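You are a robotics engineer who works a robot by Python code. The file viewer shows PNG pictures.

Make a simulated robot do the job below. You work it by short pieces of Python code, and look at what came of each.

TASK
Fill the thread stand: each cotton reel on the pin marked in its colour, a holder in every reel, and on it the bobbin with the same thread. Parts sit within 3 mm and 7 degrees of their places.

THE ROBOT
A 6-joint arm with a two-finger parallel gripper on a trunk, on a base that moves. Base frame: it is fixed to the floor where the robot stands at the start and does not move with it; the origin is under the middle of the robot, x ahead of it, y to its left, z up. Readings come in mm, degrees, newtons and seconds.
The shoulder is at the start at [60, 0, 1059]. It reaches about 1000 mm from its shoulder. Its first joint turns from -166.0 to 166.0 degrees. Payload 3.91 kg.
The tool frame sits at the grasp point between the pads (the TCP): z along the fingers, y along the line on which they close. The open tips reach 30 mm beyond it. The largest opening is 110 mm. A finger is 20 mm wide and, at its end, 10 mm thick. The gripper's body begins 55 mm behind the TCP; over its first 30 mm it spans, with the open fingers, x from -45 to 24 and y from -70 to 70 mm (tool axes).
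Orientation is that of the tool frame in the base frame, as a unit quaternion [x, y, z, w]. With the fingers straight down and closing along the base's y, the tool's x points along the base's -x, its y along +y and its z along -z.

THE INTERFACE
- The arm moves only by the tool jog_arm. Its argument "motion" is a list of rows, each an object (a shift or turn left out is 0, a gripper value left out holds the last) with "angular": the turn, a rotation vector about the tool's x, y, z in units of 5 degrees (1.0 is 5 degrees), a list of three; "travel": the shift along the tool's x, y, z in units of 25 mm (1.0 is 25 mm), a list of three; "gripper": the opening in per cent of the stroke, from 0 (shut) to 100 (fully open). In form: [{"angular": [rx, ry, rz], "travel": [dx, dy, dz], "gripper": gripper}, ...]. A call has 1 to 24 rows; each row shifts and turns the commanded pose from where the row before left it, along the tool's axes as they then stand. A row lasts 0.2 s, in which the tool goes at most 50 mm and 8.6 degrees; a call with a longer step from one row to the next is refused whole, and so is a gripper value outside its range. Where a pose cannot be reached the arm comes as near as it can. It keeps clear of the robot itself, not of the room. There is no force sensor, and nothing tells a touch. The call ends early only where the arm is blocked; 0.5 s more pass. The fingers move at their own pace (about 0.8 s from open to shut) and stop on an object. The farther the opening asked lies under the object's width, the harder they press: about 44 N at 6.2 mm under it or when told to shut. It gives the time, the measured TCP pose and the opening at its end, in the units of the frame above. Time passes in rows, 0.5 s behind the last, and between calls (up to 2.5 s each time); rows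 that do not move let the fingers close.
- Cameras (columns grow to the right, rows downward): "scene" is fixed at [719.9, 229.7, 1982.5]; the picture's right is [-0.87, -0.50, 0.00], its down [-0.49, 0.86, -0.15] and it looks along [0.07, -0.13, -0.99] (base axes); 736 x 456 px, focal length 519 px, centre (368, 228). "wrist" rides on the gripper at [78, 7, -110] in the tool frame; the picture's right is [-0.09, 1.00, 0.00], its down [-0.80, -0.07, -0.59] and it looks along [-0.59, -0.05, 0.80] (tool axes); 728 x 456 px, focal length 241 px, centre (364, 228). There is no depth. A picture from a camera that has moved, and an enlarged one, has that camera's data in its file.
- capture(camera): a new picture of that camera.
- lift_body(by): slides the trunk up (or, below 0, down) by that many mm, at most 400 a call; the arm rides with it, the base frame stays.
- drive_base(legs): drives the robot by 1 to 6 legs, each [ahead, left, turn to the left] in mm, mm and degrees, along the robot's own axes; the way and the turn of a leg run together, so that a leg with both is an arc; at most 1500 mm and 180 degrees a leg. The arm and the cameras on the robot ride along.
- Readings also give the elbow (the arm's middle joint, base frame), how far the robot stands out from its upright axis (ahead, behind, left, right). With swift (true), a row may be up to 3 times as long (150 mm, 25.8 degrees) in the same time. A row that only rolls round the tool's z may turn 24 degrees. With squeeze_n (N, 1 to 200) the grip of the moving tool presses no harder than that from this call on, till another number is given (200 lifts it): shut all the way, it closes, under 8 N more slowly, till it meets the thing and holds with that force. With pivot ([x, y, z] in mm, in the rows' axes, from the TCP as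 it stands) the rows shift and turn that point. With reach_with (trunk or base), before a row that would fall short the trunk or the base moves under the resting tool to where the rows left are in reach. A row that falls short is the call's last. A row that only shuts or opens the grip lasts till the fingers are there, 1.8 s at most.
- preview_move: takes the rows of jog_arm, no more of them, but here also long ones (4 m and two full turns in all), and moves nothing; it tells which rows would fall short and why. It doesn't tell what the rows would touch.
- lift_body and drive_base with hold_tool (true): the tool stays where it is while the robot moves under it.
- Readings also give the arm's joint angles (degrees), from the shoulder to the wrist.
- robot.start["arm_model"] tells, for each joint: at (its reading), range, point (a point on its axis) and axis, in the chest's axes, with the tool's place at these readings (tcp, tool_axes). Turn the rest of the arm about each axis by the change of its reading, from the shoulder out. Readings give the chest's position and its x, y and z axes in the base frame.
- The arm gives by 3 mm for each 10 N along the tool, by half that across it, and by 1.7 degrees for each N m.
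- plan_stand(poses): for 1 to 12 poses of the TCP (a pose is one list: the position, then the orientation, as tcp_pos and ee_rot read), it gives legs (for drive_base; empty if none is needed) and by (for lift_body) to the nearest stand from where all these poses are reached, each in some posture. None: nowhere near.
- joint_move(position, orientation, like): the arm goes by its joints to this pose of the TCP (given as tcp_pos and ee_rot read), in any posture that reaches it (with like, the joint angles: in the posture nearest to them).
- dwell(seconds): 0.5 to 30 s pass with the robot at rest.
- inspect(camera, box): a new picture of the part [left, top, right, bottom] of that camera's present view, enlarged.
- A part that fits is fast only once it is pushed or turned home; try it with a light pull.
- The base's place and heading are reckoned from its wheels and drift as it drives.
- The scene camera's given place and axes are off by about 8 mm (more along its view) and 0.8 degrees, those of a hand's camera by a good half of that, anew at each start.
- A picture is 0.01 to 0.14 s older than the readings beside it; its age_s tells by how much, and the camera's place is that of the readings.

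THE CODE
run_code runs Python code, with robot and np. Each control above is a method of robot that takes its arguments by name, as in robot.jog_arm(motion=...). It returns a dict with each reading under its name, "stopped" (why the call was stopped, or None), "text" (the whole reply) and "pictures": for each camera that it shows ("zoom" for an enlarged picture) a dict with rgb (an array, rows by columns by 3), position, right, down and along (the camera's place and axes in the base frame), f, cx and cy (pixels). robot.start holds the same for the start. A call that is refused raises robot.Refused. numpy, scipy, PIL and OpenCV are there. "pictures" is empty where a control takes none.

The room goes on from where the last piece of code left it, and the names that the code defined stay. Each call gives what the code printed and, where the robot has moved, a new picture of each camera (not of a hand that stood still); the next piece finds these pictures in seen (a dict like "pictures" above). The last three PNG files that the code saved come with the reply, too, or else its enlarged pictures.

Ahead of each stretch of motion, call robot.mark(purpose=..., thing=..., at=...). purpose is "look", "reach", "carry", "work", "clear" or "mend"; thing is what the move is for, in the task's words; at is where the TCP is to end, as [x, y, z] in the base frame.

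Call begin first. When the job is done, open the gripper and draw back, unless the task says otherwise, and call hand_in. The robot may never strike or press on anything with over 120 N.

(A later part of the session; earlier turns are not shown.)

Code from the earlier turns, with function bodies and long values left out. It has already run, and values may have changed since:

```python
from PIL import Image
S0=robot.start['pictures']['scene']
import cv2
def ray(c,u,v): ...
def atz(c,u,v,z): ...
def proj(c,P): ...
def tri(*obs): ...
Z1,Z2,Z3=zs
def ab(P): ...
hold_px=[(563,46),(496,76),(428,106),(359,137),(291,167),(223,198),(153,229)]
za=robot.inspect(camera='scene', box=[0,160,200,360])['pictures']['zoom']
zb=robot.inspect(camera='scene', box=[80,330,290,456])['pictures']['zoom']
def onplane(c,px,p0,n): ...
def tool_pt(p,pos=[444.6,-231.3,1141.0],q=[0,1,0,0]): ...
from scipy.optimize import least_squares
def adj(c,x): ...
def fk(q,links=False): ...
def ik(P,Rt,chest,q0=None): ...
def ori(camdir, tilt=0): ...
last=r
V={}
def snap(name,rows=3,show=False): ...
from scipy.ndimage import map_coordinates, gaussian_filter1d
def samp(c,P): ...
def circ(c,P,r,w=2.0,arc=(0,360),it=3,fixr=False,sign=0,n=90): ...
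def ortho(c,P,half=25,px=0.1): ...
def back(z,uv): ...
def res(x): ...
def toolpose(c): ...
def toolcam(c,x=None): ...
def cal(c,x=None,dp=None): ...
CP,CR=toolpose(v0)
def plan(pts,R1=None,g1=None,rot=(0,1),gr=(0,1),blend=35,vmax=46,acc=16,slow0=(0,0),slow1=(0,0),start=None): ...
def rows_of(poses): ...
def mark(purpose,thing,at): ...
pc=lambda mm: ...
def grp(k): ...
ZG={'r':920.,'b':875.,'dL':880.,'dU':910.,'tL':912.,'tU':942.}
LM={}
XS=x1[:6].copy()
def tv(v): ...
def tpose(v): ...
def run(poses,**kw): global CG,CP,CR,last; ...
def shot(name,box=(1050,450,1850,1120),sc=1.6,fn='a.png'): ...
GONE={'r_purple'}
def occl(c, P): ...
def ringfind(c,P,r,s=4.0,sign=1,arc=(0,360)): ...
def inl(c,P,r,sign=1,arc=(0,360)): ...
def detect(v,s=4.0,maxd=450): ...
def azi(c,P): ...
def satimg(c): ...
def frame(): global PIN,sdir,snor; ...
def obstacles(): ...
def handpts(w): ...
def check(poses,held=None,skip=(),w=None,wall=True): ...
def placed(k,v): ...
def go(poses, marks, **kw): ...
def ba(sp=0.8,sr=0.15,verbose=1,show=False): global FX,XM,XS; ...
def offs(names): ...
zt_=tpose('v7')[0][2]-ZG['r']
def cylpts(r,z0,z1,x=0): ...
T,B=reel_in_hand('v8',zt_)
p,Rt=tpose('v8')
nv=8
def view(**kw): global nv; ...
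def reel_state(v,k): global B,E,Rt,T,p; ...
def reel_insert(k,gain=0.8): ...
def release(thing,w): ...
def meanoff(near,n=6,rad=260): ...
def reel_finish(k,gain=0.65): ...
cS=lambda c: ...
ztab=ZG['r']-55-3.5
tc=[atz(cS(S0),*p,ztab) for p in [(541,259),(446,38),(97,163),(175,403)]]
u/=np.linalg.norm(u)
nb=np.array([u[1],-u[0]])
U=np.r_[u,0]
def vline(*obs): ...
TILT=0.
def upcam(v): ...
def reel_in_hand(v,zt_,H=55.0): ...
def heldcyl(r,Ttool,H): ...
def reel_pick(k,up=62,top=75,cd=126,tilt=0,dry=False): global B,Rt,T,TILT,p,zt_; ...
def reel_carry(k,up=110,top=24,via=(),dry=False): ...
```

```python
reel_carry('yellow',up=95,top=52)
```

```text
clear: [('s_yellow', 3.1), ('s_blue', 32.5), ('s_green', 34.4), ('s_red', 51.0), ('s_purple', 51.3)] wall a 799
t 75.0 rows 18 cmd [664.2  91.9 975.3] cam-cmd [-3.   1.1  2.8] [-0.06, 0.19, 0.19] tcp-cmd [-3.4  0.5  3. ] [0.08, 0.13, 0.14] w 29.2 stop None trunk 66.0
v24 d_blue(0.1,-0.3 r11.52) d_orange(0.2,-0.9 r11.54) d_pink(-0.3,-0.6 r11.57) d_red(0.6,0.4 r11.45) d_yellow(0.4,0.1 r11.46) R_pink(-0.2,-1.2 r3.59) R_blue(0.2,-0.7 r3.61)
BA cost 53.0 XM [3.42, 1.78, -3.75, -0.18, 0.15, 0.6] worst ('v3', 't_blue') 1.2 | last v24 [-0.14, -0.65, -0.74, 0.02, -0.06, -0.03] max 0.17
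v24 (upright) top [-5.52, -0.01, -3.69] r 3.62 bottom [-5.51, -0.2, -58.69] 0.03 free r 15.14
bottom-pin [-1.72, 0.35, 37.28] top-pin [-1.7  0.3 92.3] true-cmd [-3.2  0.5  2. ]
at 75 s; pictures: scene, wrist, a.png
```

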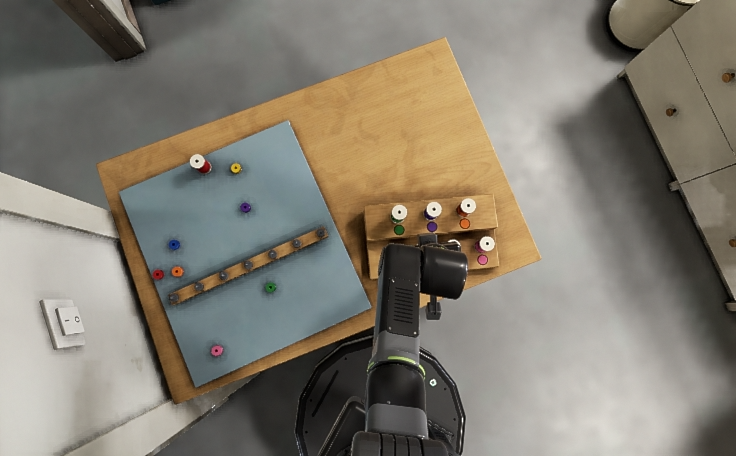

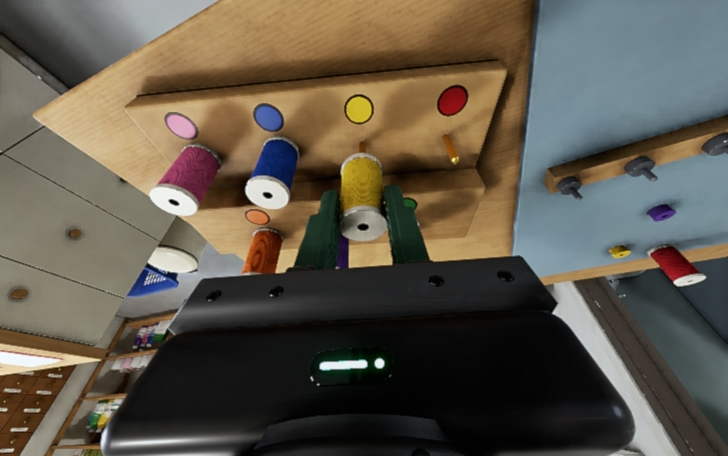

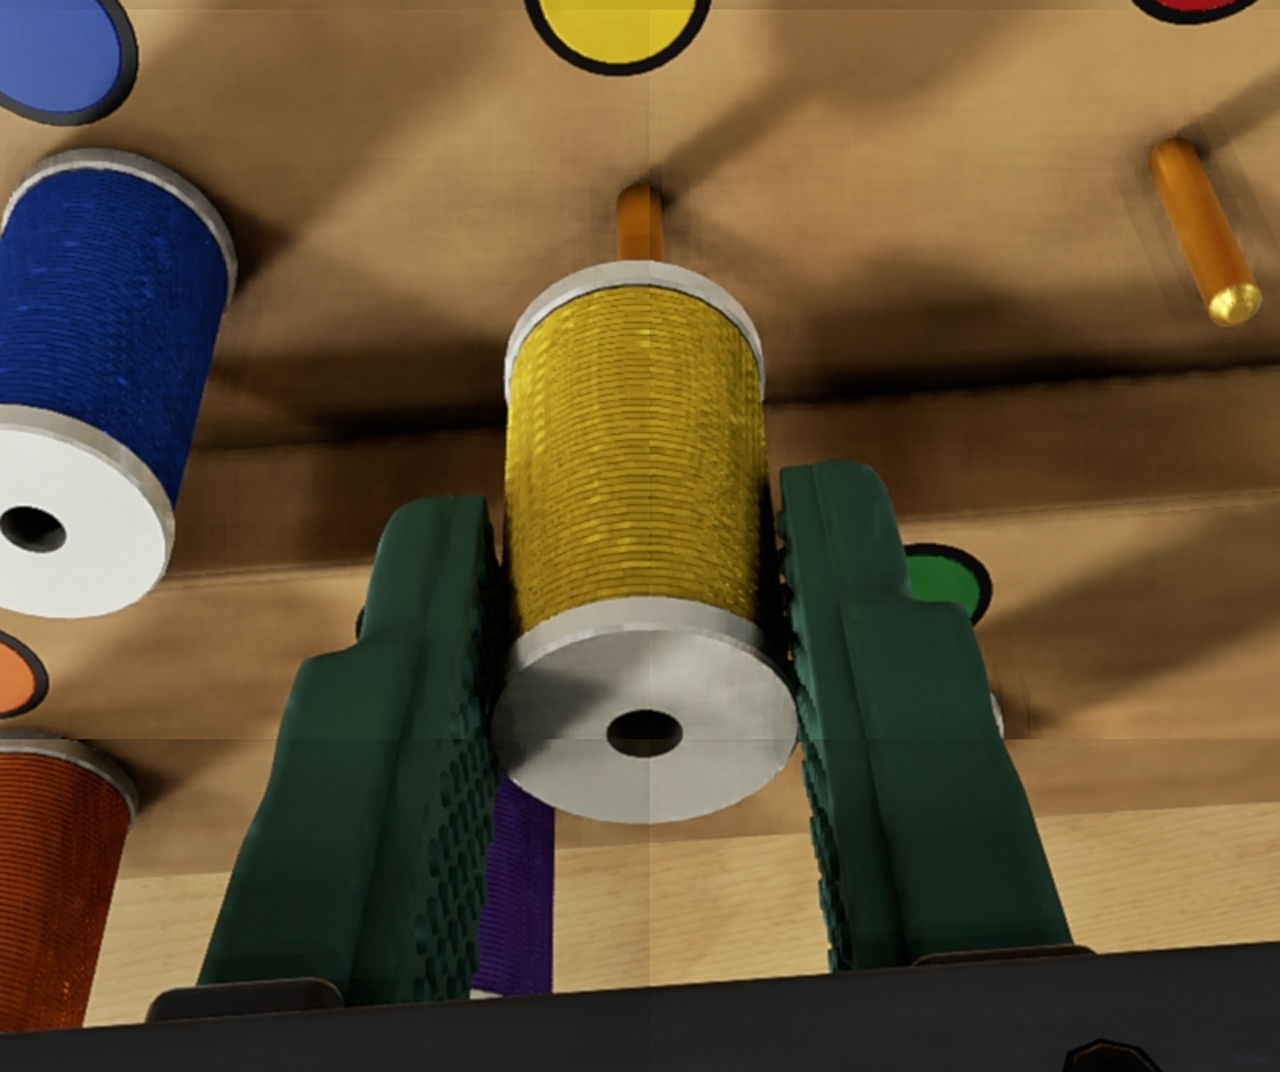

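```python
GV='v23'
def reel_state(v,k):
    global T,B,p,Rt,E,zt_
    zt_=tpose(GV)[0][2]-ZG['r']
    T,B=reel_in_hand(v,zt_);p,Rt=tpose(v);E=p+Rt@B-PIN[k]
    print('bottom-pin',np.round(E,2).tolist(),'top-pin',p+Rt@T-PIN[k],'true-cmd',p-CP)
reel_state('v24','yellow')
if reel_finish('yellow',gain=0.7): reel_pick('red',up=85,top=75,dry=True)
```

```text
v24 (upright) top [-4.81, -0.06, -3.11] r 3.6 bottom [-5.13, -0.24, -58.11] 0.02 free r 15.08
bottom-pin [-1.91, 0.67, 37.87] top-pin [-2.1  0.9 92.9] true-cmd [-3.2  0.5  2. ]
t 76.7 rows 7 cmd [665.5  91.4 937.4] cam-cmd [-0.4 -0.7  3.2] [-0.07, 0.09, 0.1] tcp-cmd [-1.6 -0.4  2.3] [0.08, 0.13, 0.14] w 29.2 stop None trunk 66.0
v25 d_blue(1.4,-1.6 r11.53) d_pink(1.0,-1.8 r11.57) d_red(2.2,-1.2 r11.48) d_yellow(1.8,-1.4 r11.49) R_pink(0.8,-2.6 r3.59) R_blue(1.5,-2.2 r3.62)
BA cost 56.0 XM [3.46, 1.78, -3.84, -0.18, 0.15, 0.6] worst ('v3', 't_blue') 1.2 | last v25 [-1.42, 0.85, -0.91, 0.04, 0.04, 0.04] max 0.11
v25 (upright) top [-4.73, -0.06, -3.03] r 3.6 bottom [-5.09, -0.27, -58.03] 0.02 free r 15.01
bottom-pin [0.8, -0.07, 0.05] top-pin [ 0.6  0.1 55. ] true-cmd [-1.8  0.1  2.3]
seated True
t 77.3 rows 1 cmd [665.5  91.4 937.4] cam-cmd [-2.5  0.6  2.1] [0.03, 0.17, 0.23] tcp-cmd [-2.6 -1.1  2.8] [0.08, 0.13, 0.14] w 43.9 stop None trunk 66.0
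v26 d_blue(-0.0,0.8 r11.42) d_pink(0.2,0.8 r11.46) d_red(-0.5,0.7 r11.36) d_yellow(-0.3,0.7 r11.37) R_pink(0.3,1.3 r3.54) R_blue(-0.0,1.2 r3.56)
BA cost 57.5 XM [3.61, 1.79, -4.17, -0.18, 0.14, 0.6] worst ('v3', 't_blue') 1.2 | last v26 [0.11, -0.59, 0.54, 0.01, -0.03, -0.06] max 0.09
placed yellow top-pin [0.08, 0.23, 55.0] r 3.59 bottom-pin [0.31, -0.12, 0.0]
clear: [('s_yellow', 5.1), ('r_red', 5.9), ('s_blue', 17.8), ('s_green', 27.3), ('s_red', 30.5)] wall a 731
18 every row is in reach
at 77 s; pictures: scene, wrist, a.png
```

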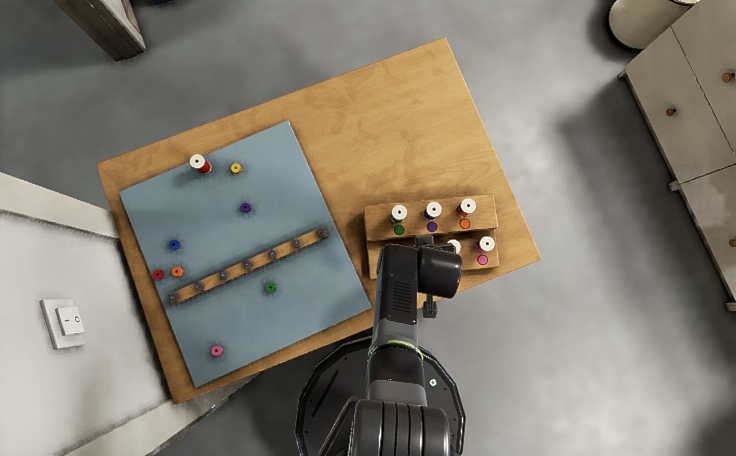

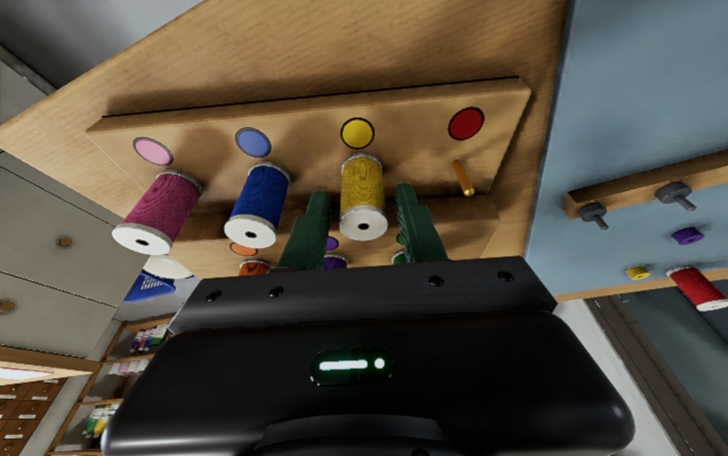

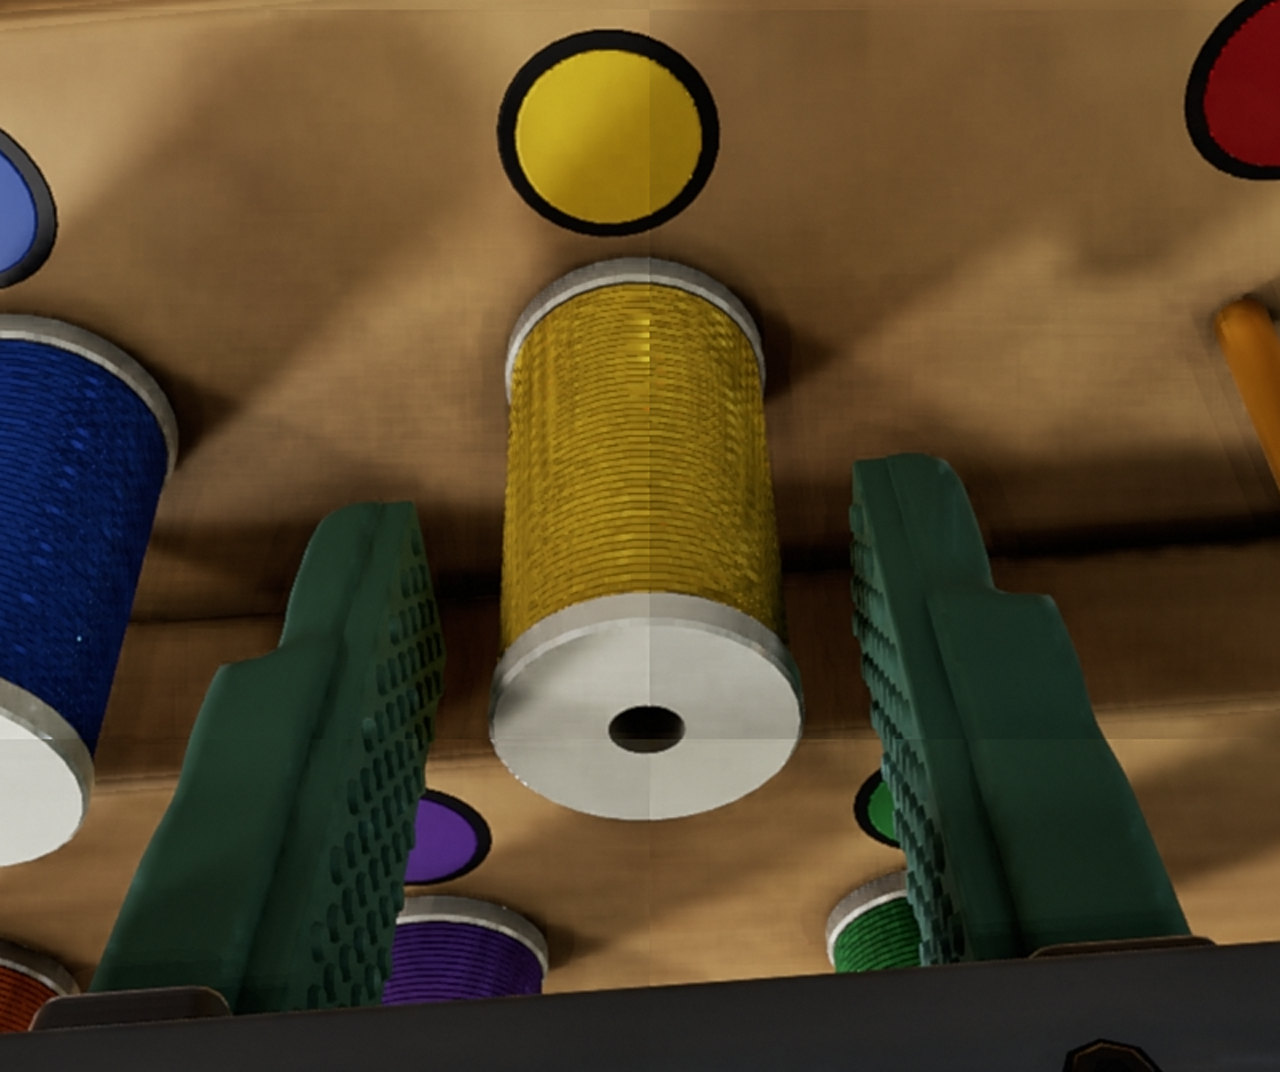

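```python
reel_pick('red',up=78,top=72);GV='v%d'%nv
reel_carry('red',up=90,top=36,dry=True)
reel_carry('red',up=90,top=36)
reel_finish('red')
```

```text
clear: [('s_yellow', 5.1), ('r_red', 5.9), ('s_blue', 17.8), ('s_green', 21.5), ('s_red', 30.6)] wall a 731
t 83.9 rows 18 cmd [1167.6  153.9  925.5] cam-cmd [-2.3  1.2  2.2] [-0.1, 0.08, 0.11] tcp-cmd [-3.1  0.9  1.6] [-0.1, 0.31, 0.1] w 28.8 stop None trunk 66.0
v27 b_purple(0.1,-0.0 r3.16) b_yellow(0.8,-0.4 r3.12)
BA cost 59.1 XM [3.6, 1.77, -4.08, -0.18, 0.13, 0.6] worst ('v3', 't_blue') 1.2 | last v27 [-0.72, -0.24, -0.81, -0.01, -0.04, -0.03] max 0.26
v27 (upright) top [-2.18, 0.02, -4.23] r 3.66 bottom [-1.61, -0.09, -59.23] 0.05 free r 15.2
clear: [('s_red', 3.0), ('s_yellow', 32.8), ('b_yellow', 41.2), ('h0pin', 46.6), ('s_green', 51.1)] wall a 731
clear: [('s_red', 3.0), ('s_yellow', 32.8), ('b_yellow', 41.2), ('h0pin', 46.6), ('s_green', 51.1)] wall a 731
t 88.0 rows 15 cmd [723.1 130.2 977. ] cam-cmd [-2.4 -0.2  2.3] [-0.15, 0.1, 0.16] tcp-cmd [-3.9 -0.7  2.2] [-0.1, 0.31, 0.1] w 28.8 stop None trunk 66.0
v28 b_green(0.3,0.2 r3.12) b_purple(0.6,0.3 r3.06) d_blue(0.6,-0.4 r11.44) d_orange(0.6,-0.4 r11.56) d_pink(0.6,-0.4 r11.44) d_purple(0.6,-0.3 r11.46) d_red(0.5,-0.2 r11.38) d_yellow(0.5,-0.3 r11.42) R_orange(0.7,-0.4 r3.53) R_pink(0.6,-0.4 r3.55) R_blue(0.6,-0.4 r3.56) R_yellow(0.5,-0.3 r3.58)
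BA cost 60.8 XM [3.6, 1.78, -4.03, -0.18, 0.12, 0.6] worst ('v3', 't_blue') 1.2 | last v28 [-0.47, 0.11, -0.06, 0.02, 0.02, -0.08] max 0.13
v28 (upright) top [-2.2, 0.03, -4.28] r 3.66 bottom [-1.62, -0.08, -59.28] 0.04 free r 15.23
bottom-pin [-1.88, 0.47, 38.22] top-pin [-1.5  0.1 93.2] true-cmd [-2.8 -0.1  2.2]
t 89.9 rows 7 cmd [724.4 129.9 938.7] cam-cmd [-1.5 -0.5  3.1] [-0.26, 0.07, 0.05] tcp-cmd [-2.6 -0.5  2.4] [-0.15, 0.21, 0.1] w 28.8 stop None trunk 66.0
v29 b_purple(1.4,-0.4 r3.07) d_blue(0.5,-0.6 r11.49) d_orange(0.3,-1.0 r11.60) d_pink(0.3,-0.7 r11.50) d_purple(0.6,-0.8 r11.51) d_red(0.7,-0.4 r11.42) d_yellow(0.6,-0.5 r11.46) R_pink(0.1,-1.0 r3.59) R_blue(0.4,-0.7 r3.60) R_yellow(0.6,-0.6 r3.61)
BA cost 61.7 XM [3.59, 1.77, -4.03, -0.18, 0.13, 0.6] worst ('v3', 't_blue') 1.2 | last v29 [-0.66, 0.19, -0.35, 0.08, 0.02, 0.02] max 0.11
v29 (upright) top [-2.2, 0.04, -4.29] r 3.67 bottom [-1.65, -0.16, -59.29] 0.05 free r 15.22
bottom-pin [0.15, -0.05, 0.36] top-pin [ 0.4 -0.4 55.4] true-cmd [-2.1 -0.3  2.7]
seated True
t 90.6 rows 1 cmd [724.4 129.9 938.7] cam-cmd [-1.7 -0.5  3.5] [-0.21, 0.09, 0.05] tcp-cmd [-2.8 -0.5  2.7] [-0.1, 0.31, 0.1] w 43.7 stop None trunk 66.0
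v30 b_purple(1.7,-0.4 r3.08) d_blue(0.4,-0.6 r11.49) d_orange(0.3,-1.1 r11.60) d_pink(0.2,-0.7 r11.50) d_purple(0.6,-0.9 r11.52) d_red(0.8,-0.4 r11.43) d_yellow(0.6,-0.5 r11.47) R_pink(-0.0,-1.1 r3.59) R_blue(0.3,-0.9 r3.60) R_yellow(0.6,-0.6 r3.62)
BA cost 62.7 XM [3.58, 1.77, -4.02, -0.19, 0.13, 0.6] worst ('v3', 't_blue') 1.2 | last v30 [-0.68, 0.17, -0.47, 0.08, 0.02, 0.02] max 0.11
placed red top-pin [-0.32, 0.51, 55.0] r 3.61 bottom-pin [-0.14, 0.23, 0.0]
at 91 s; pictures: scene, wrist, g.png, a.png
```

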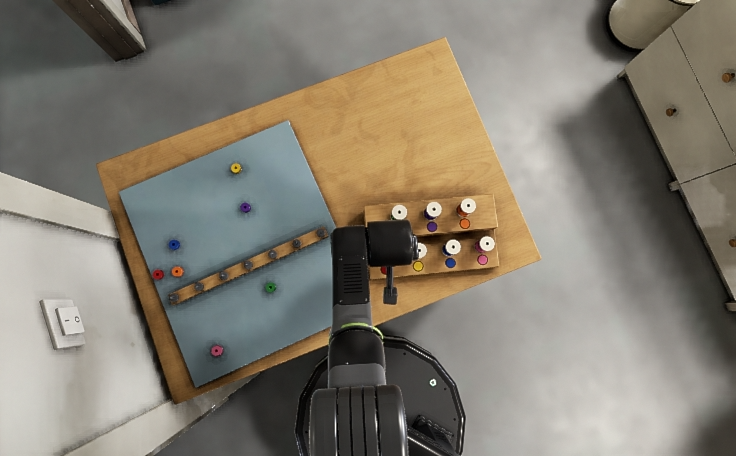

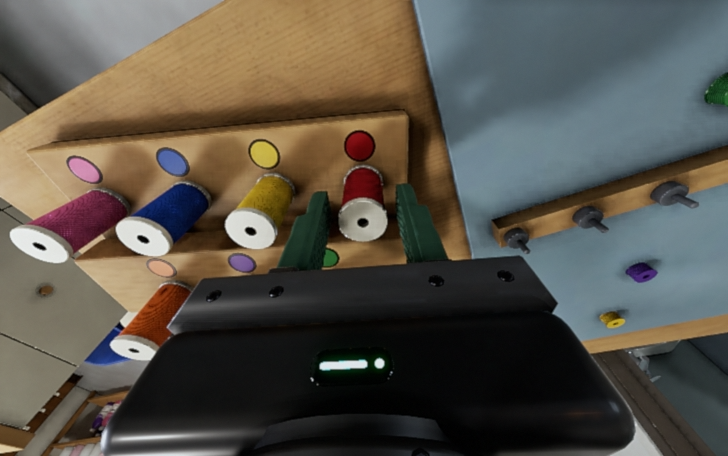

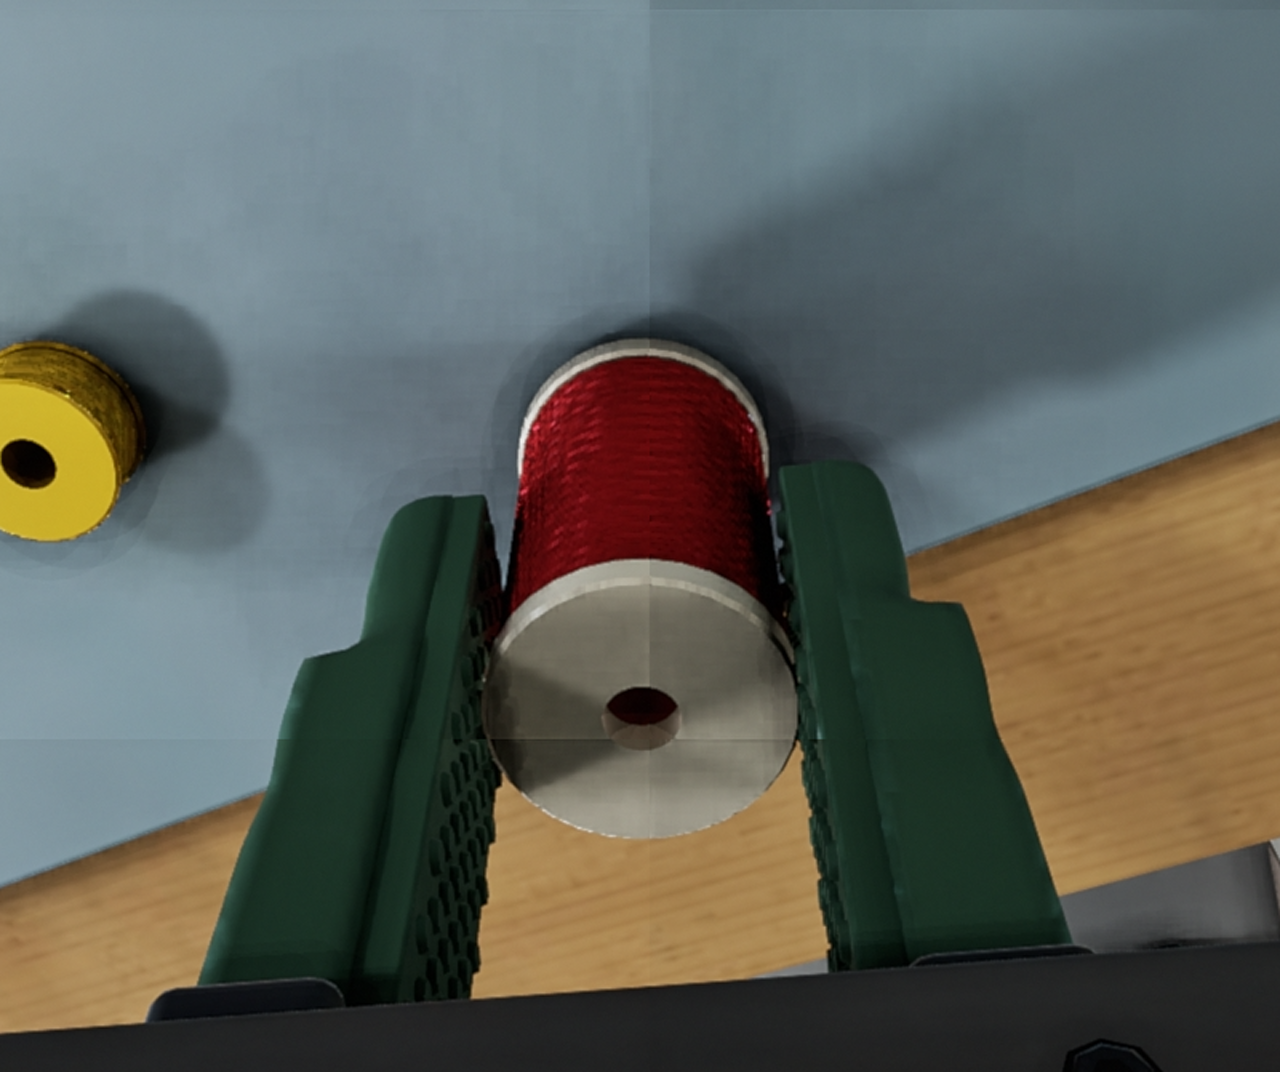

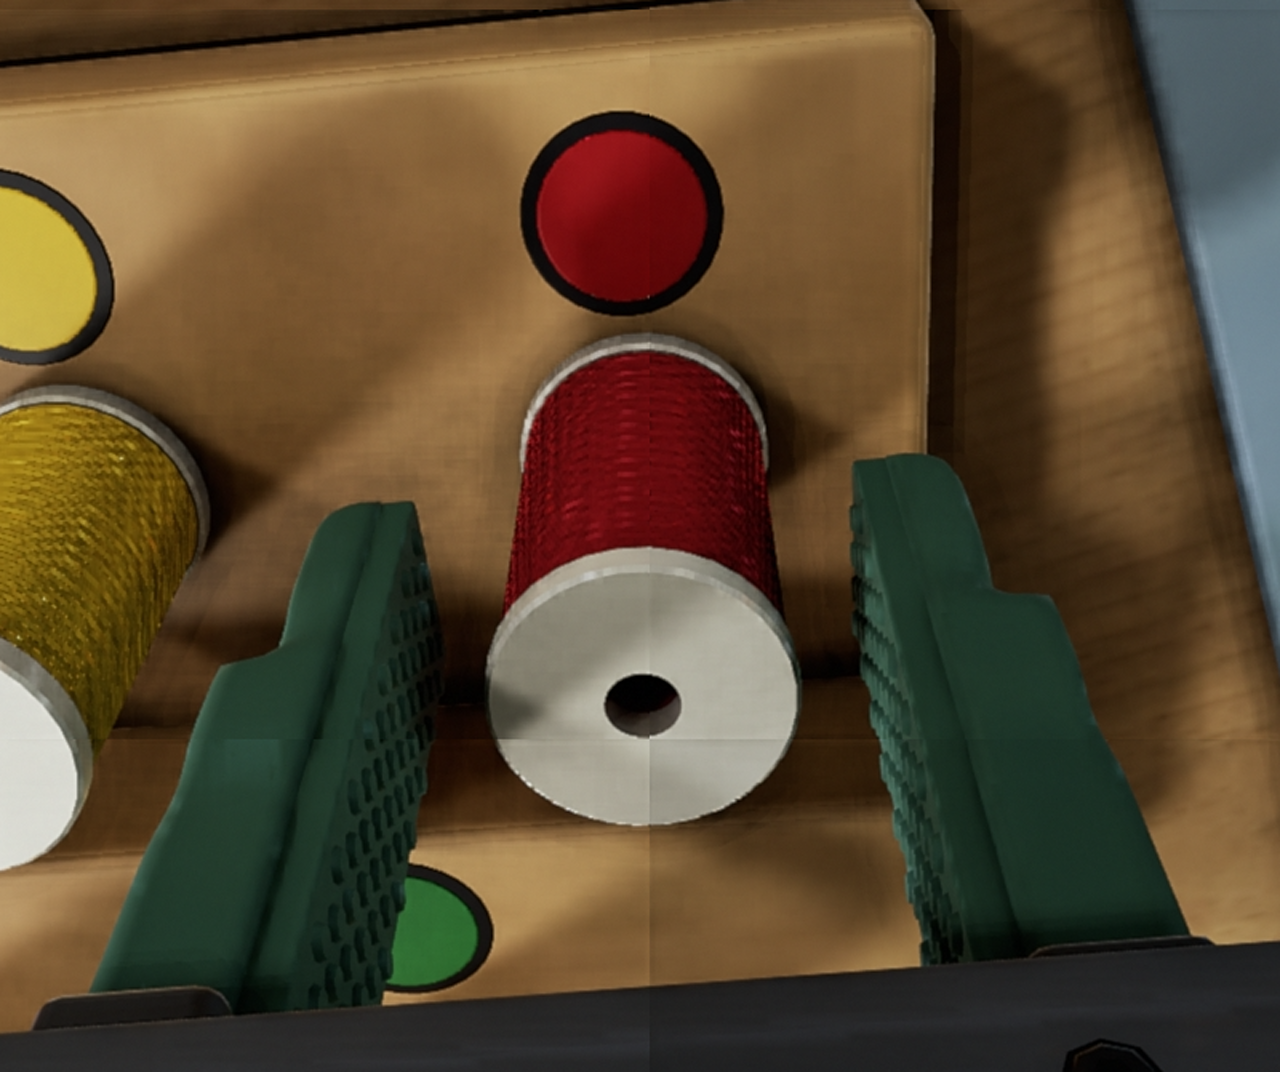

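```python
HOLD=[atz(cS(Z2),v[0]+.5,v[1]+.5,910) for v in hold_px]
def crop(c,P,half=22,out=440):
    uv=proj(c,P);s=c['f']/((P-c['position'])@c['along'])*half;k=out/(2*s)
    M=np.array([[k,0,-(uv[0]-0.5-s)*k],[0,k,-(uv[1]-0.5-s)*k]])
    d=dict(c);d['rgb']=cv2.warpAffine(c['rgb'],M,(out,out),flags=cv2.INTER_CUBIC);d['f']=c['f']*k;d['cx']=(c['cx']-0.5)*k+M[0,2]+.5;d['cy']=(c['cy']-0.5)*k+M[1,2]+.5
    return d
def sheet(cs,n=4,fn='a.png'):
    ims=[c['rgb'] for c in cs];ims+=[ims[0]*0]*(-len(ims)%n)
    Image.fromarray(np.vstack([np.hstack(ims[i:i+n]) for i in range(0,len(ims),n)])).save(fn)
HC=[('v7',0),('v7',1),('v7',2),('v7',3),('v28',0),('v28',1),('v28',2),('v25',0),('v1',6),('v1',5),('v0',0),('v0',6)]
cs=[crop(tv(v),HOLD[i]-[0,0,14],26) for v,i in HC]
for c in cs: c['rgb']=(255*(c['rgb']/255.)**0.75).astype(np.uint8)
sheet(cs);print({g:round(float(z),2) for g,z in ZG.items()})
```

```text
{'r': 922.58, 'b': 879.29, 'dL': 881.75, 'dU': 911.74, 'tL': 914.59, 'tU': 944.81, 'RU': 966.7, 'RL': 936.73}
at 91 s; pictures: a.png
```

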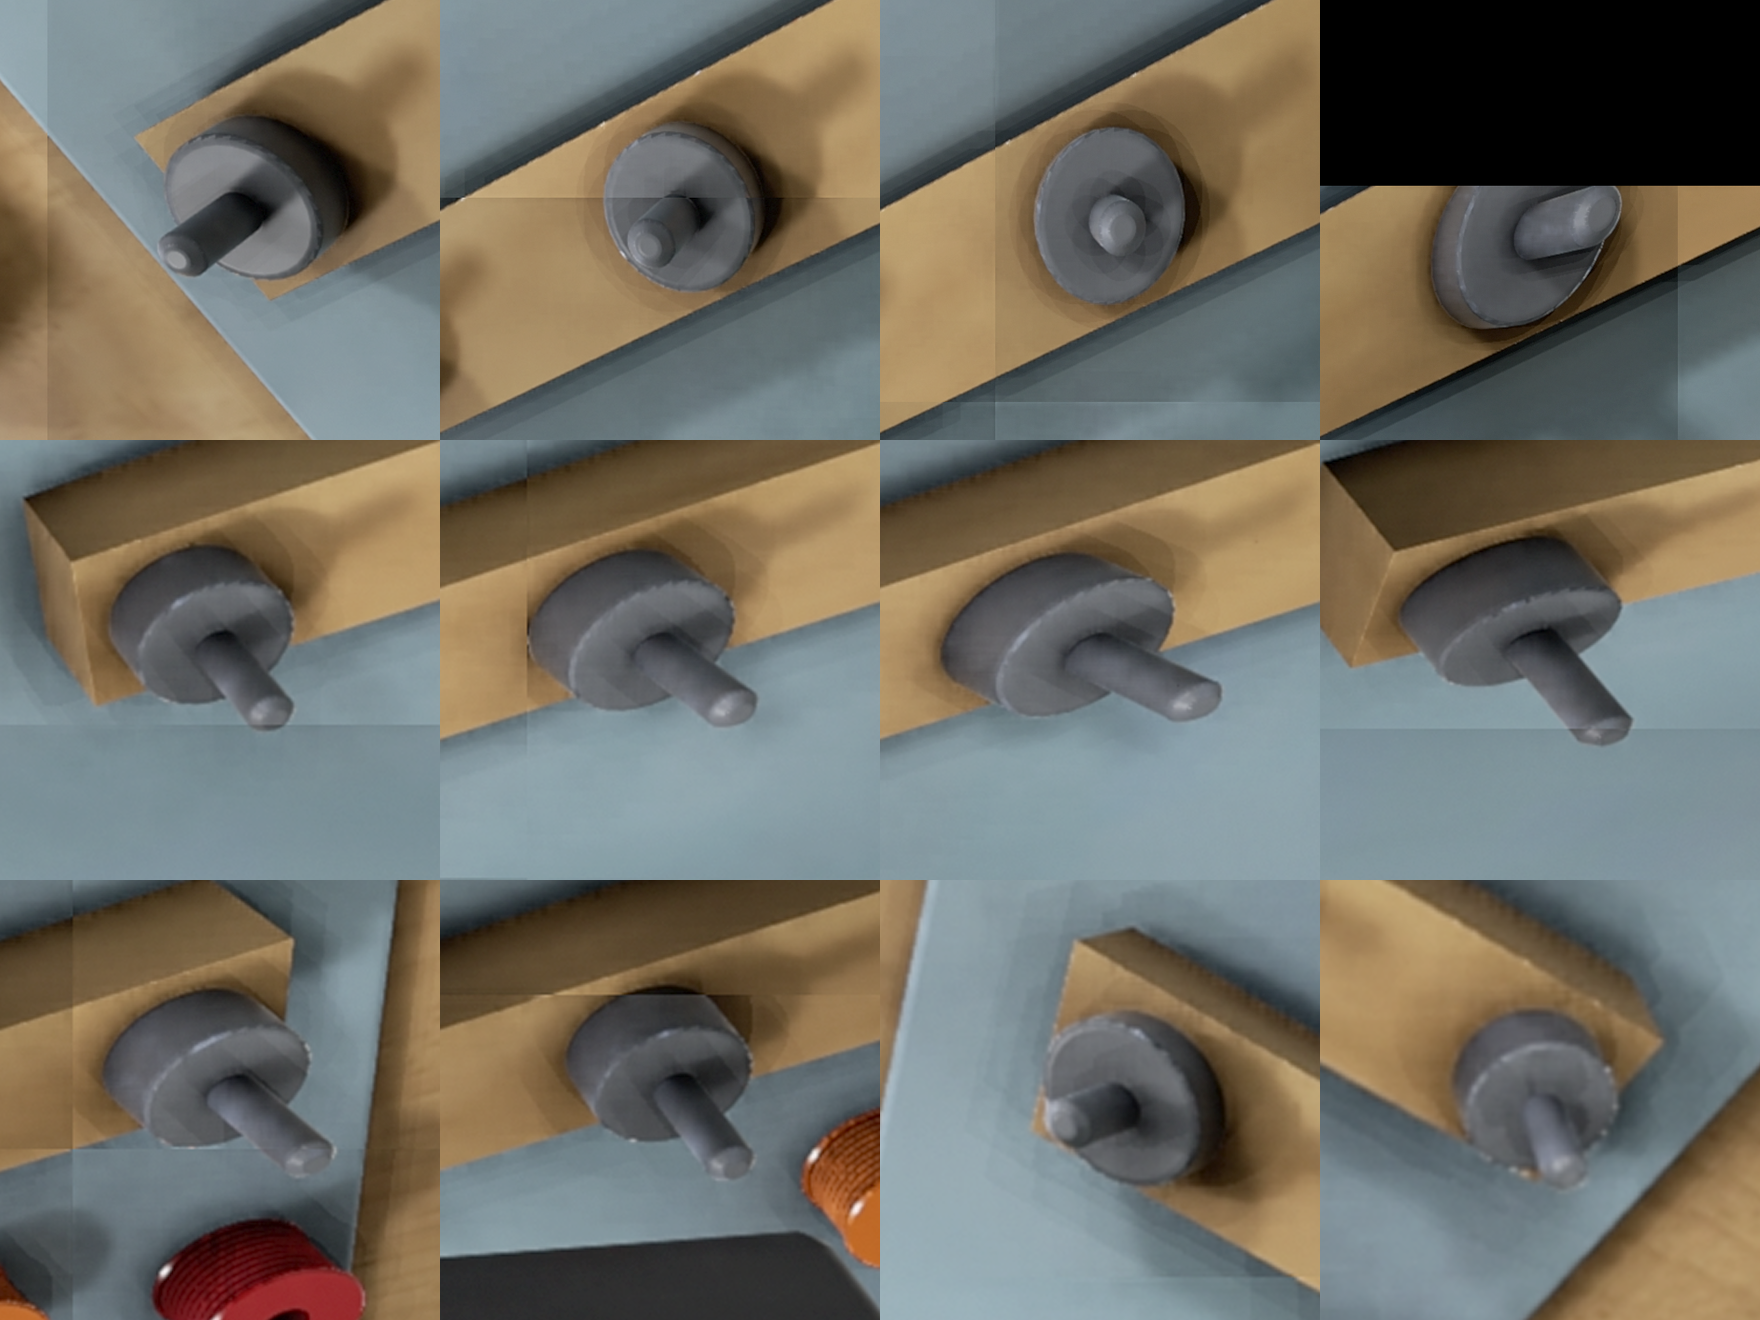

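```python
tp=[(178,261),(211,246),(240,228),(278,210),(272,273),(295,269),(320,262),(288,292),(314,281),(293,284),(183,237),(246,292)]
for i in(0,1,2,6):
    print(i,*tri(*[(c,p[0]+.5,p[1]+.5) for c,p,h in zip(cs,tp,HC) if h[1]==i]),HOLD[i])
print('rack',*tri((cs[4],74,122),(cs[7],75,111),(cs[0],136,138),(cs[10],196,61)))
print('rack',*tri((cs[4],97,265),(cs[7],32,226),(cs[0],272,299),(cs[10],153,253)))
print('rack foot',*tri((cs[4],24,57),(cs[7],4,23),(cs[10],253,48)))
def sil(c,P,segs,ax=(0,0)):
    # outline points (px) and outward normals of each convex piece; piece=[(z,r),...]
    A=np.array([ax[0],ax[1],1.]);A/=np.linalg.norm(A);e1=np.cross([0,1,0],A);e1/=np.linalg.norm(e1);e2=np.cross(A,e1)
    th=np.linspace(0,2*np.pi,72,endpoint=False);out=[]
    for pc_ in segs:
        L=np.array([(r*np.cos(t),r*np.sin(t),z) for z,r in pc_ for t in th]);X=P+L@np.stack([e1,e2,A]);uv=proj(c,X)
        h=cv2.convexHull(uv.astype(np.float32),returnPoints=False)[:,0];out.append((L[h],uv[h]))
    return out
def draw(c,P,segs,ax=(0,0),col=(255,0,0)):
    im=c['rgb'].copy()
    for L,uv in sil(c,P,segs,ax): cv2.polylines(im,[np.int32((uv-.5)*16)],True,col,1,cv2.LINE_AA,4)
    d=dict(c);d['rgb']=im;return d
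for (v,i),c,p in zip(HC,cs,tp):
    if (v,i) in(('v7',0),('v7',1),('v7',2),('v28',0),('v28',1),('v28',2),('v25',0)):
        P=tri(*[(c_,p_[0]+.5,p_[1]+.5) for c_,p_,h in zip(cs,tp,HC) if h[1]==i])[0];a=azi(c,P)
        print(v,i,[ (dz,np.round(circ(tv(v),P-[0,0,dz],9.5,1.5,arc=(a+125,a+235) if v=='v7' and i>0 else (a-70,a+70))[0]-P,2)[:2].tolist(),round(circ(tv(v),P-[0,0,dz],9.5,1.5,arc=(a+125,a+235) if v=='v7' and i>0 else (a-70,a+70))[1],2)) for dz in(15,25)])
```

```text
0 [865.3 153.9 907.1] [0.6 0.3 0.1 0.3] [864.7 153.5 910. ]
1 [898.6 199.1 906.8] [0.1 0.1] [897.2 198.6 910. ]
2 [931.1 244.4 907.2] [0.1 0.1] [930.  243.8 910. ]
6 [1063.2  425.4  907. ] [0.3 0.3] [1059.9  424.4  910. ]
rack [849.4 151.4 883.6] [0.1 0.1 0.1 0. ]
rack [868.5 137.7 883.4] [0.  0.1 0.1 0.2]
rack foot [849.5 151.4 867.9] [0.1 0.1 0. ]
v7 0 [(15, [0.36, 1.28], np.float64(7.48)), (25, [2.42, -0.54], np.float64(9.28))]
v7 1 [(15, [-0.24, 0.17], np.float64(9.14)), (25, [2.9, 6.76], np.float64(16.41))]
v7 2 [(15, [0.49, 0.15], np.float64(8.78)), (25, [1.54, 0.14], np.float64(9.48))]
v28 0 [(15, [0.13, -0.13], np.float64(8.49)), (25, [-3.79, 2.22], np.float64(6.09))]
v28 1 [(15, [0.42, -0.13], np.float64(8.8)), (25, [-0.06, 0.56], np.float64(10.12))]
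v28 2 [(15, [0.47, -0.12], np.float64(8.87)), (25, [2.13, 2.46], np.float64(10.78))]
v25 0 [(15, [0.11, -0.34], np.float64(8.28)), (25, [-0.56, -0.62], np.float64(9.25))]
at 91 s; pictures: none, as the robot has not moved
```

```python
ZR=883.5
def hmodel(rc=9.0,hc=8.0,rp=2.5,ht=23.5,peg=0,rg=3.0):
    s=[[(0,rc),(hc-0.5,rc),(hc,rc-0.5)],[(hc,rp),(ht-1.3,rp),(ht,1.2)]]
    if peg: s.append([(0,rg),(-peg+1.6,rg),(-peg,1.5)])
    return s
h0=np.array([865.3,153.9,ZR]);h6=np.array([1063.2,425.4,ZR]);HP=[h0+(h6-h0)*i/6 for i in range(7)]
sheet([draw(c,HP[i],hmodel()) for c,(v,i) in zip(cs,HC)])
```

```text
at 91 s; pictures: a.png
```

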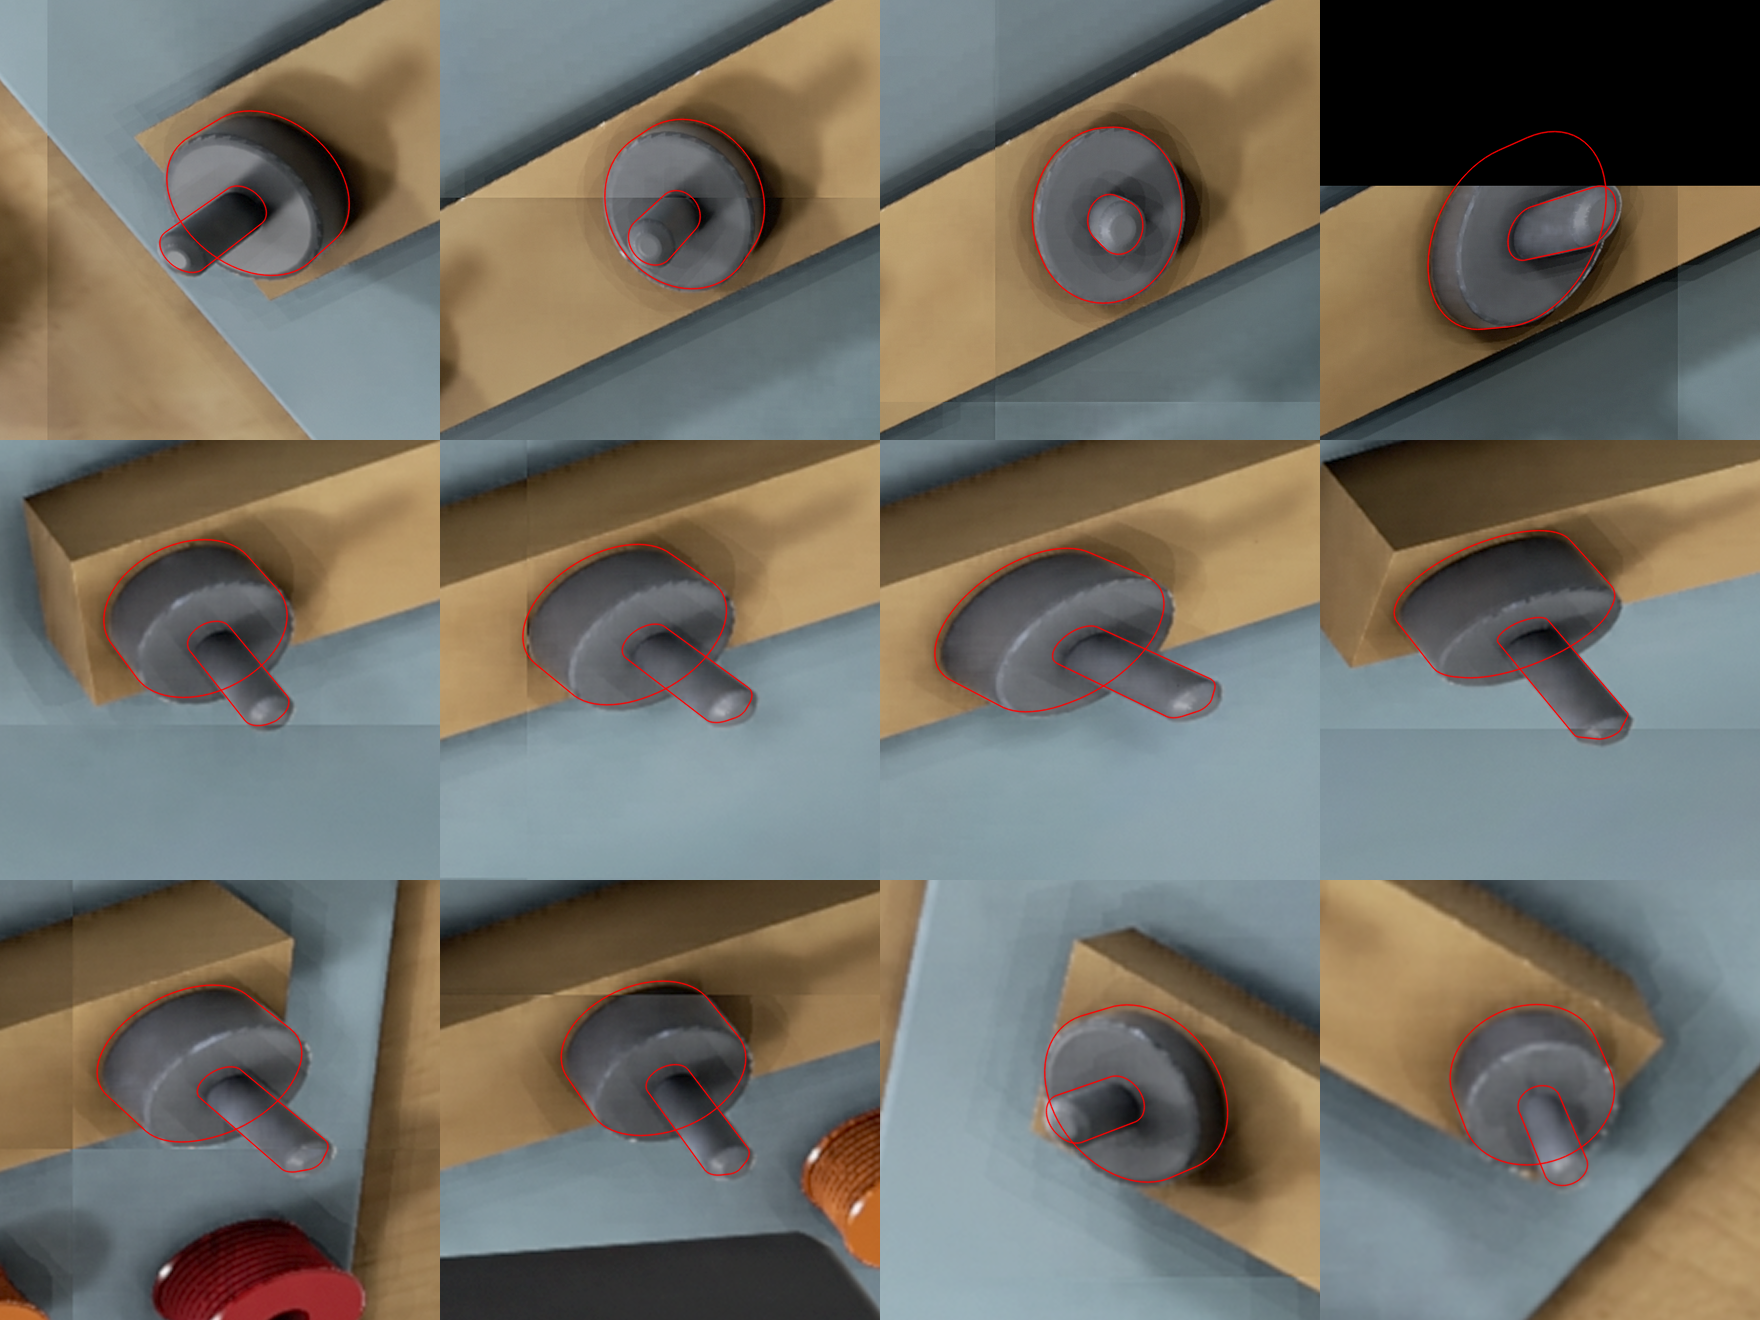

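```python
TH=np.linspace(0,2*np.pi,96,endpoint=False)
def mpts(P,pc_,ax):
    A=np.array([ax[0],ax[1],1.]);A/=np.linalg.norm(A);e1=np.cross([0,1,0],A);e1/=np.linalg.norm(e1);e2=np.cross(A,e1)
    L=np.concatenate([np.stack([r*np.cos(TH),r*np.sin(TH),0*TH+z],1) for z,r in pc_]);return P+L@np.stack([e1,e2,A])
def edges(c,P,segs,ax,w,keep=None,use=None,step=0.5):
    scale=c['f']/((P-c['position'])@c['along']);H=[]
    for pc_ in segs:
        X=mpts(P,pc_,ax);uv=proj(c,X);h=cv2.convexHull(uv.astype(np.float32),returnPoints=False)[:,0];H.append((X,uv,h))
    out=[];im=c['rgb']
    for si,(X,uv,h) in enumerate(H):
        if use is not None and si not in use: continue
        Q=uv[h];Qn=np.roll(Q,-1,0);ln=np.linalg.norm(Qn-Q,axis=1);s=np.r_[0,np.cumsum(ln)];ss=np.arange(0,s[-1],step*scale)
        j=np.clip(np.searchsorted(s,ss,'right')-1,0,len(h)-1);fr=(ss-s[j])/np.maximum(ln[j],1e-9);q=Q[j]+(Qn[j]-Q[j])*fr[:,None]
        t=(Qn[j]-Q[j])/np.maximum(ln[j],1e-9)[:,None];n=np.stack([t[:,1],-t[:,0]],1);n*=np.sign(((q-Q.mean(0))*n).sum(1))[:,None]
        i0=h[j];i1=np.roll(h,-1)[j];X3=X[i0]+(X[i1]-X[i0])*fr[:,None];ok=np.ones(len(q),bool)
        for sj,(X2,uv2,h2) in enumerate(H):
            if sj!=si:
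                poly=uv2[h2].astype(np.float32);ok&=np.array([cv2.pointPolygonTest(poly,(float(a),float(b)),True)<-0.4*scale for a,b in q])
        if keep is not None: ok&=keep(q,X3,si)
        o=np.linspace(-w,w,61)*scale;G=q[:,None,:]+n[:,None,:]*o[None,:,None]-0.5
        I=np.log(cv2.remap(im,G[...,0].astype(np.float32),G[...,1].astype(np.float32),cv2.INTER_CUBIC).astype(float)+25)
        D=gaussian_filter1d(I,max(1,0.8/(o[1]-o[0])),axis=1,order=1,mode='nearest');Dm=D.mean(2,keepdims=True)
        g=np.sqrt((Dm[...,0]*0.7)**2+((D-Dm)**2).sum(2)*2);k=g.argmax(1);ok&=(k>0)&(k<60)
        e=q+n*o[k][:,None];out.append((si,i0[ok],i1[ok],fr[ok],n[ok],e[ok],scale))
    return out
def silres(c,P,segs,ax,ed):
    r=[]
    for si,i0,i1,fr,n,e,scale in ed:
        uv=proj(c,mpts(P,segs[si],ax));r.append((((uv[i0]+(uv[i1]-uv[i0])*fr[:,None])-e)*n).sum(1)/scale)
    return np.concatenate(r)
def hmodel(rc=9.0,hc=9.0,rp=2.5,ht=24.3,ch=1.3,peg=0,rg=3.0,cg=1.5):
    s=[[(0,rc-0.5),(0.5,rc),(hc-0.5,rc),(hc,rc-0.5)],[(hc,rp),(ht-ch,rp),(ht,rp-ch)]]
    if peg: s.append([(0,rg),(-peg+cg,rg),(-peg,rg-cg)])
    return s
use=[('v7',0),('v7',1),('v28',0),('v28',1),('v28',2),('v25',0),('v25',1),('v29',1),('v29',2),('v1',6),('v1',5),('v0',0),('v0',6),('v0',5),('v8',0),('v8',1),('v8',2)]
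cams={v:tv(v) for v,_ in use};ids=sorted({i for _,i in use})
x=np.r_[9,8.5,2.5,23.8,1.3,884.0,np.concatenate([HP[i][:2] for i in ids])]
getP=lambda x,i:np.r_[x[6+2*ids.index(i):8+2*ids.index(i)],x[5]]
for w in(1.0,0.7,0.5):
    ED=[edges(cams[v],getP(x,i),hmodel(*x[:5]),(0,0),w) for v,i in use]
    s=least_squares(lambda x:np.concatenate([silres(cams[v],getP(x,i),hmodel(*x[:5]),(0,0),ed) for (v,i),ed in zip(use,ED)]),x,loss='cauchy',f_scale=0.12);x=s.x
    print(np.round(x,2).tolist(),np.median(np.abs(s.fun)))
HX=x.copy()
sheet([draw(c,getP(x,i) if i in ids else HP[i],hmodel(*x[:5])) for c,(v,i) in zip(cs,HC)])
```

```text
[8.98, 8.88, 2.49, 23.85, 1.17, 883.84, 865.63, 153.84, 898.5, 199.09, 931.44, 244.35, 1030.41, 380.22, 1063.28, 425.44] 0.0610178055402333
[8.98, 8.88, 2.49, 23.86, 1.17, 883.84, 865.63, 153.84, 898.5, 199.09, 931.44, 244.35, 1030.4, 380.22, 1063.28, 425.45] 0.06109857895456403
[8.98, 8.89, 2.49, 23.87, 1.18, 883.84, 865.63, 153.84, 898.5, 199.09, 931.44, 244.36, 1030.38, 380.23, 1063.28, 425.45] 0.05296059277902454
at 91 s; pictures: a.png
```

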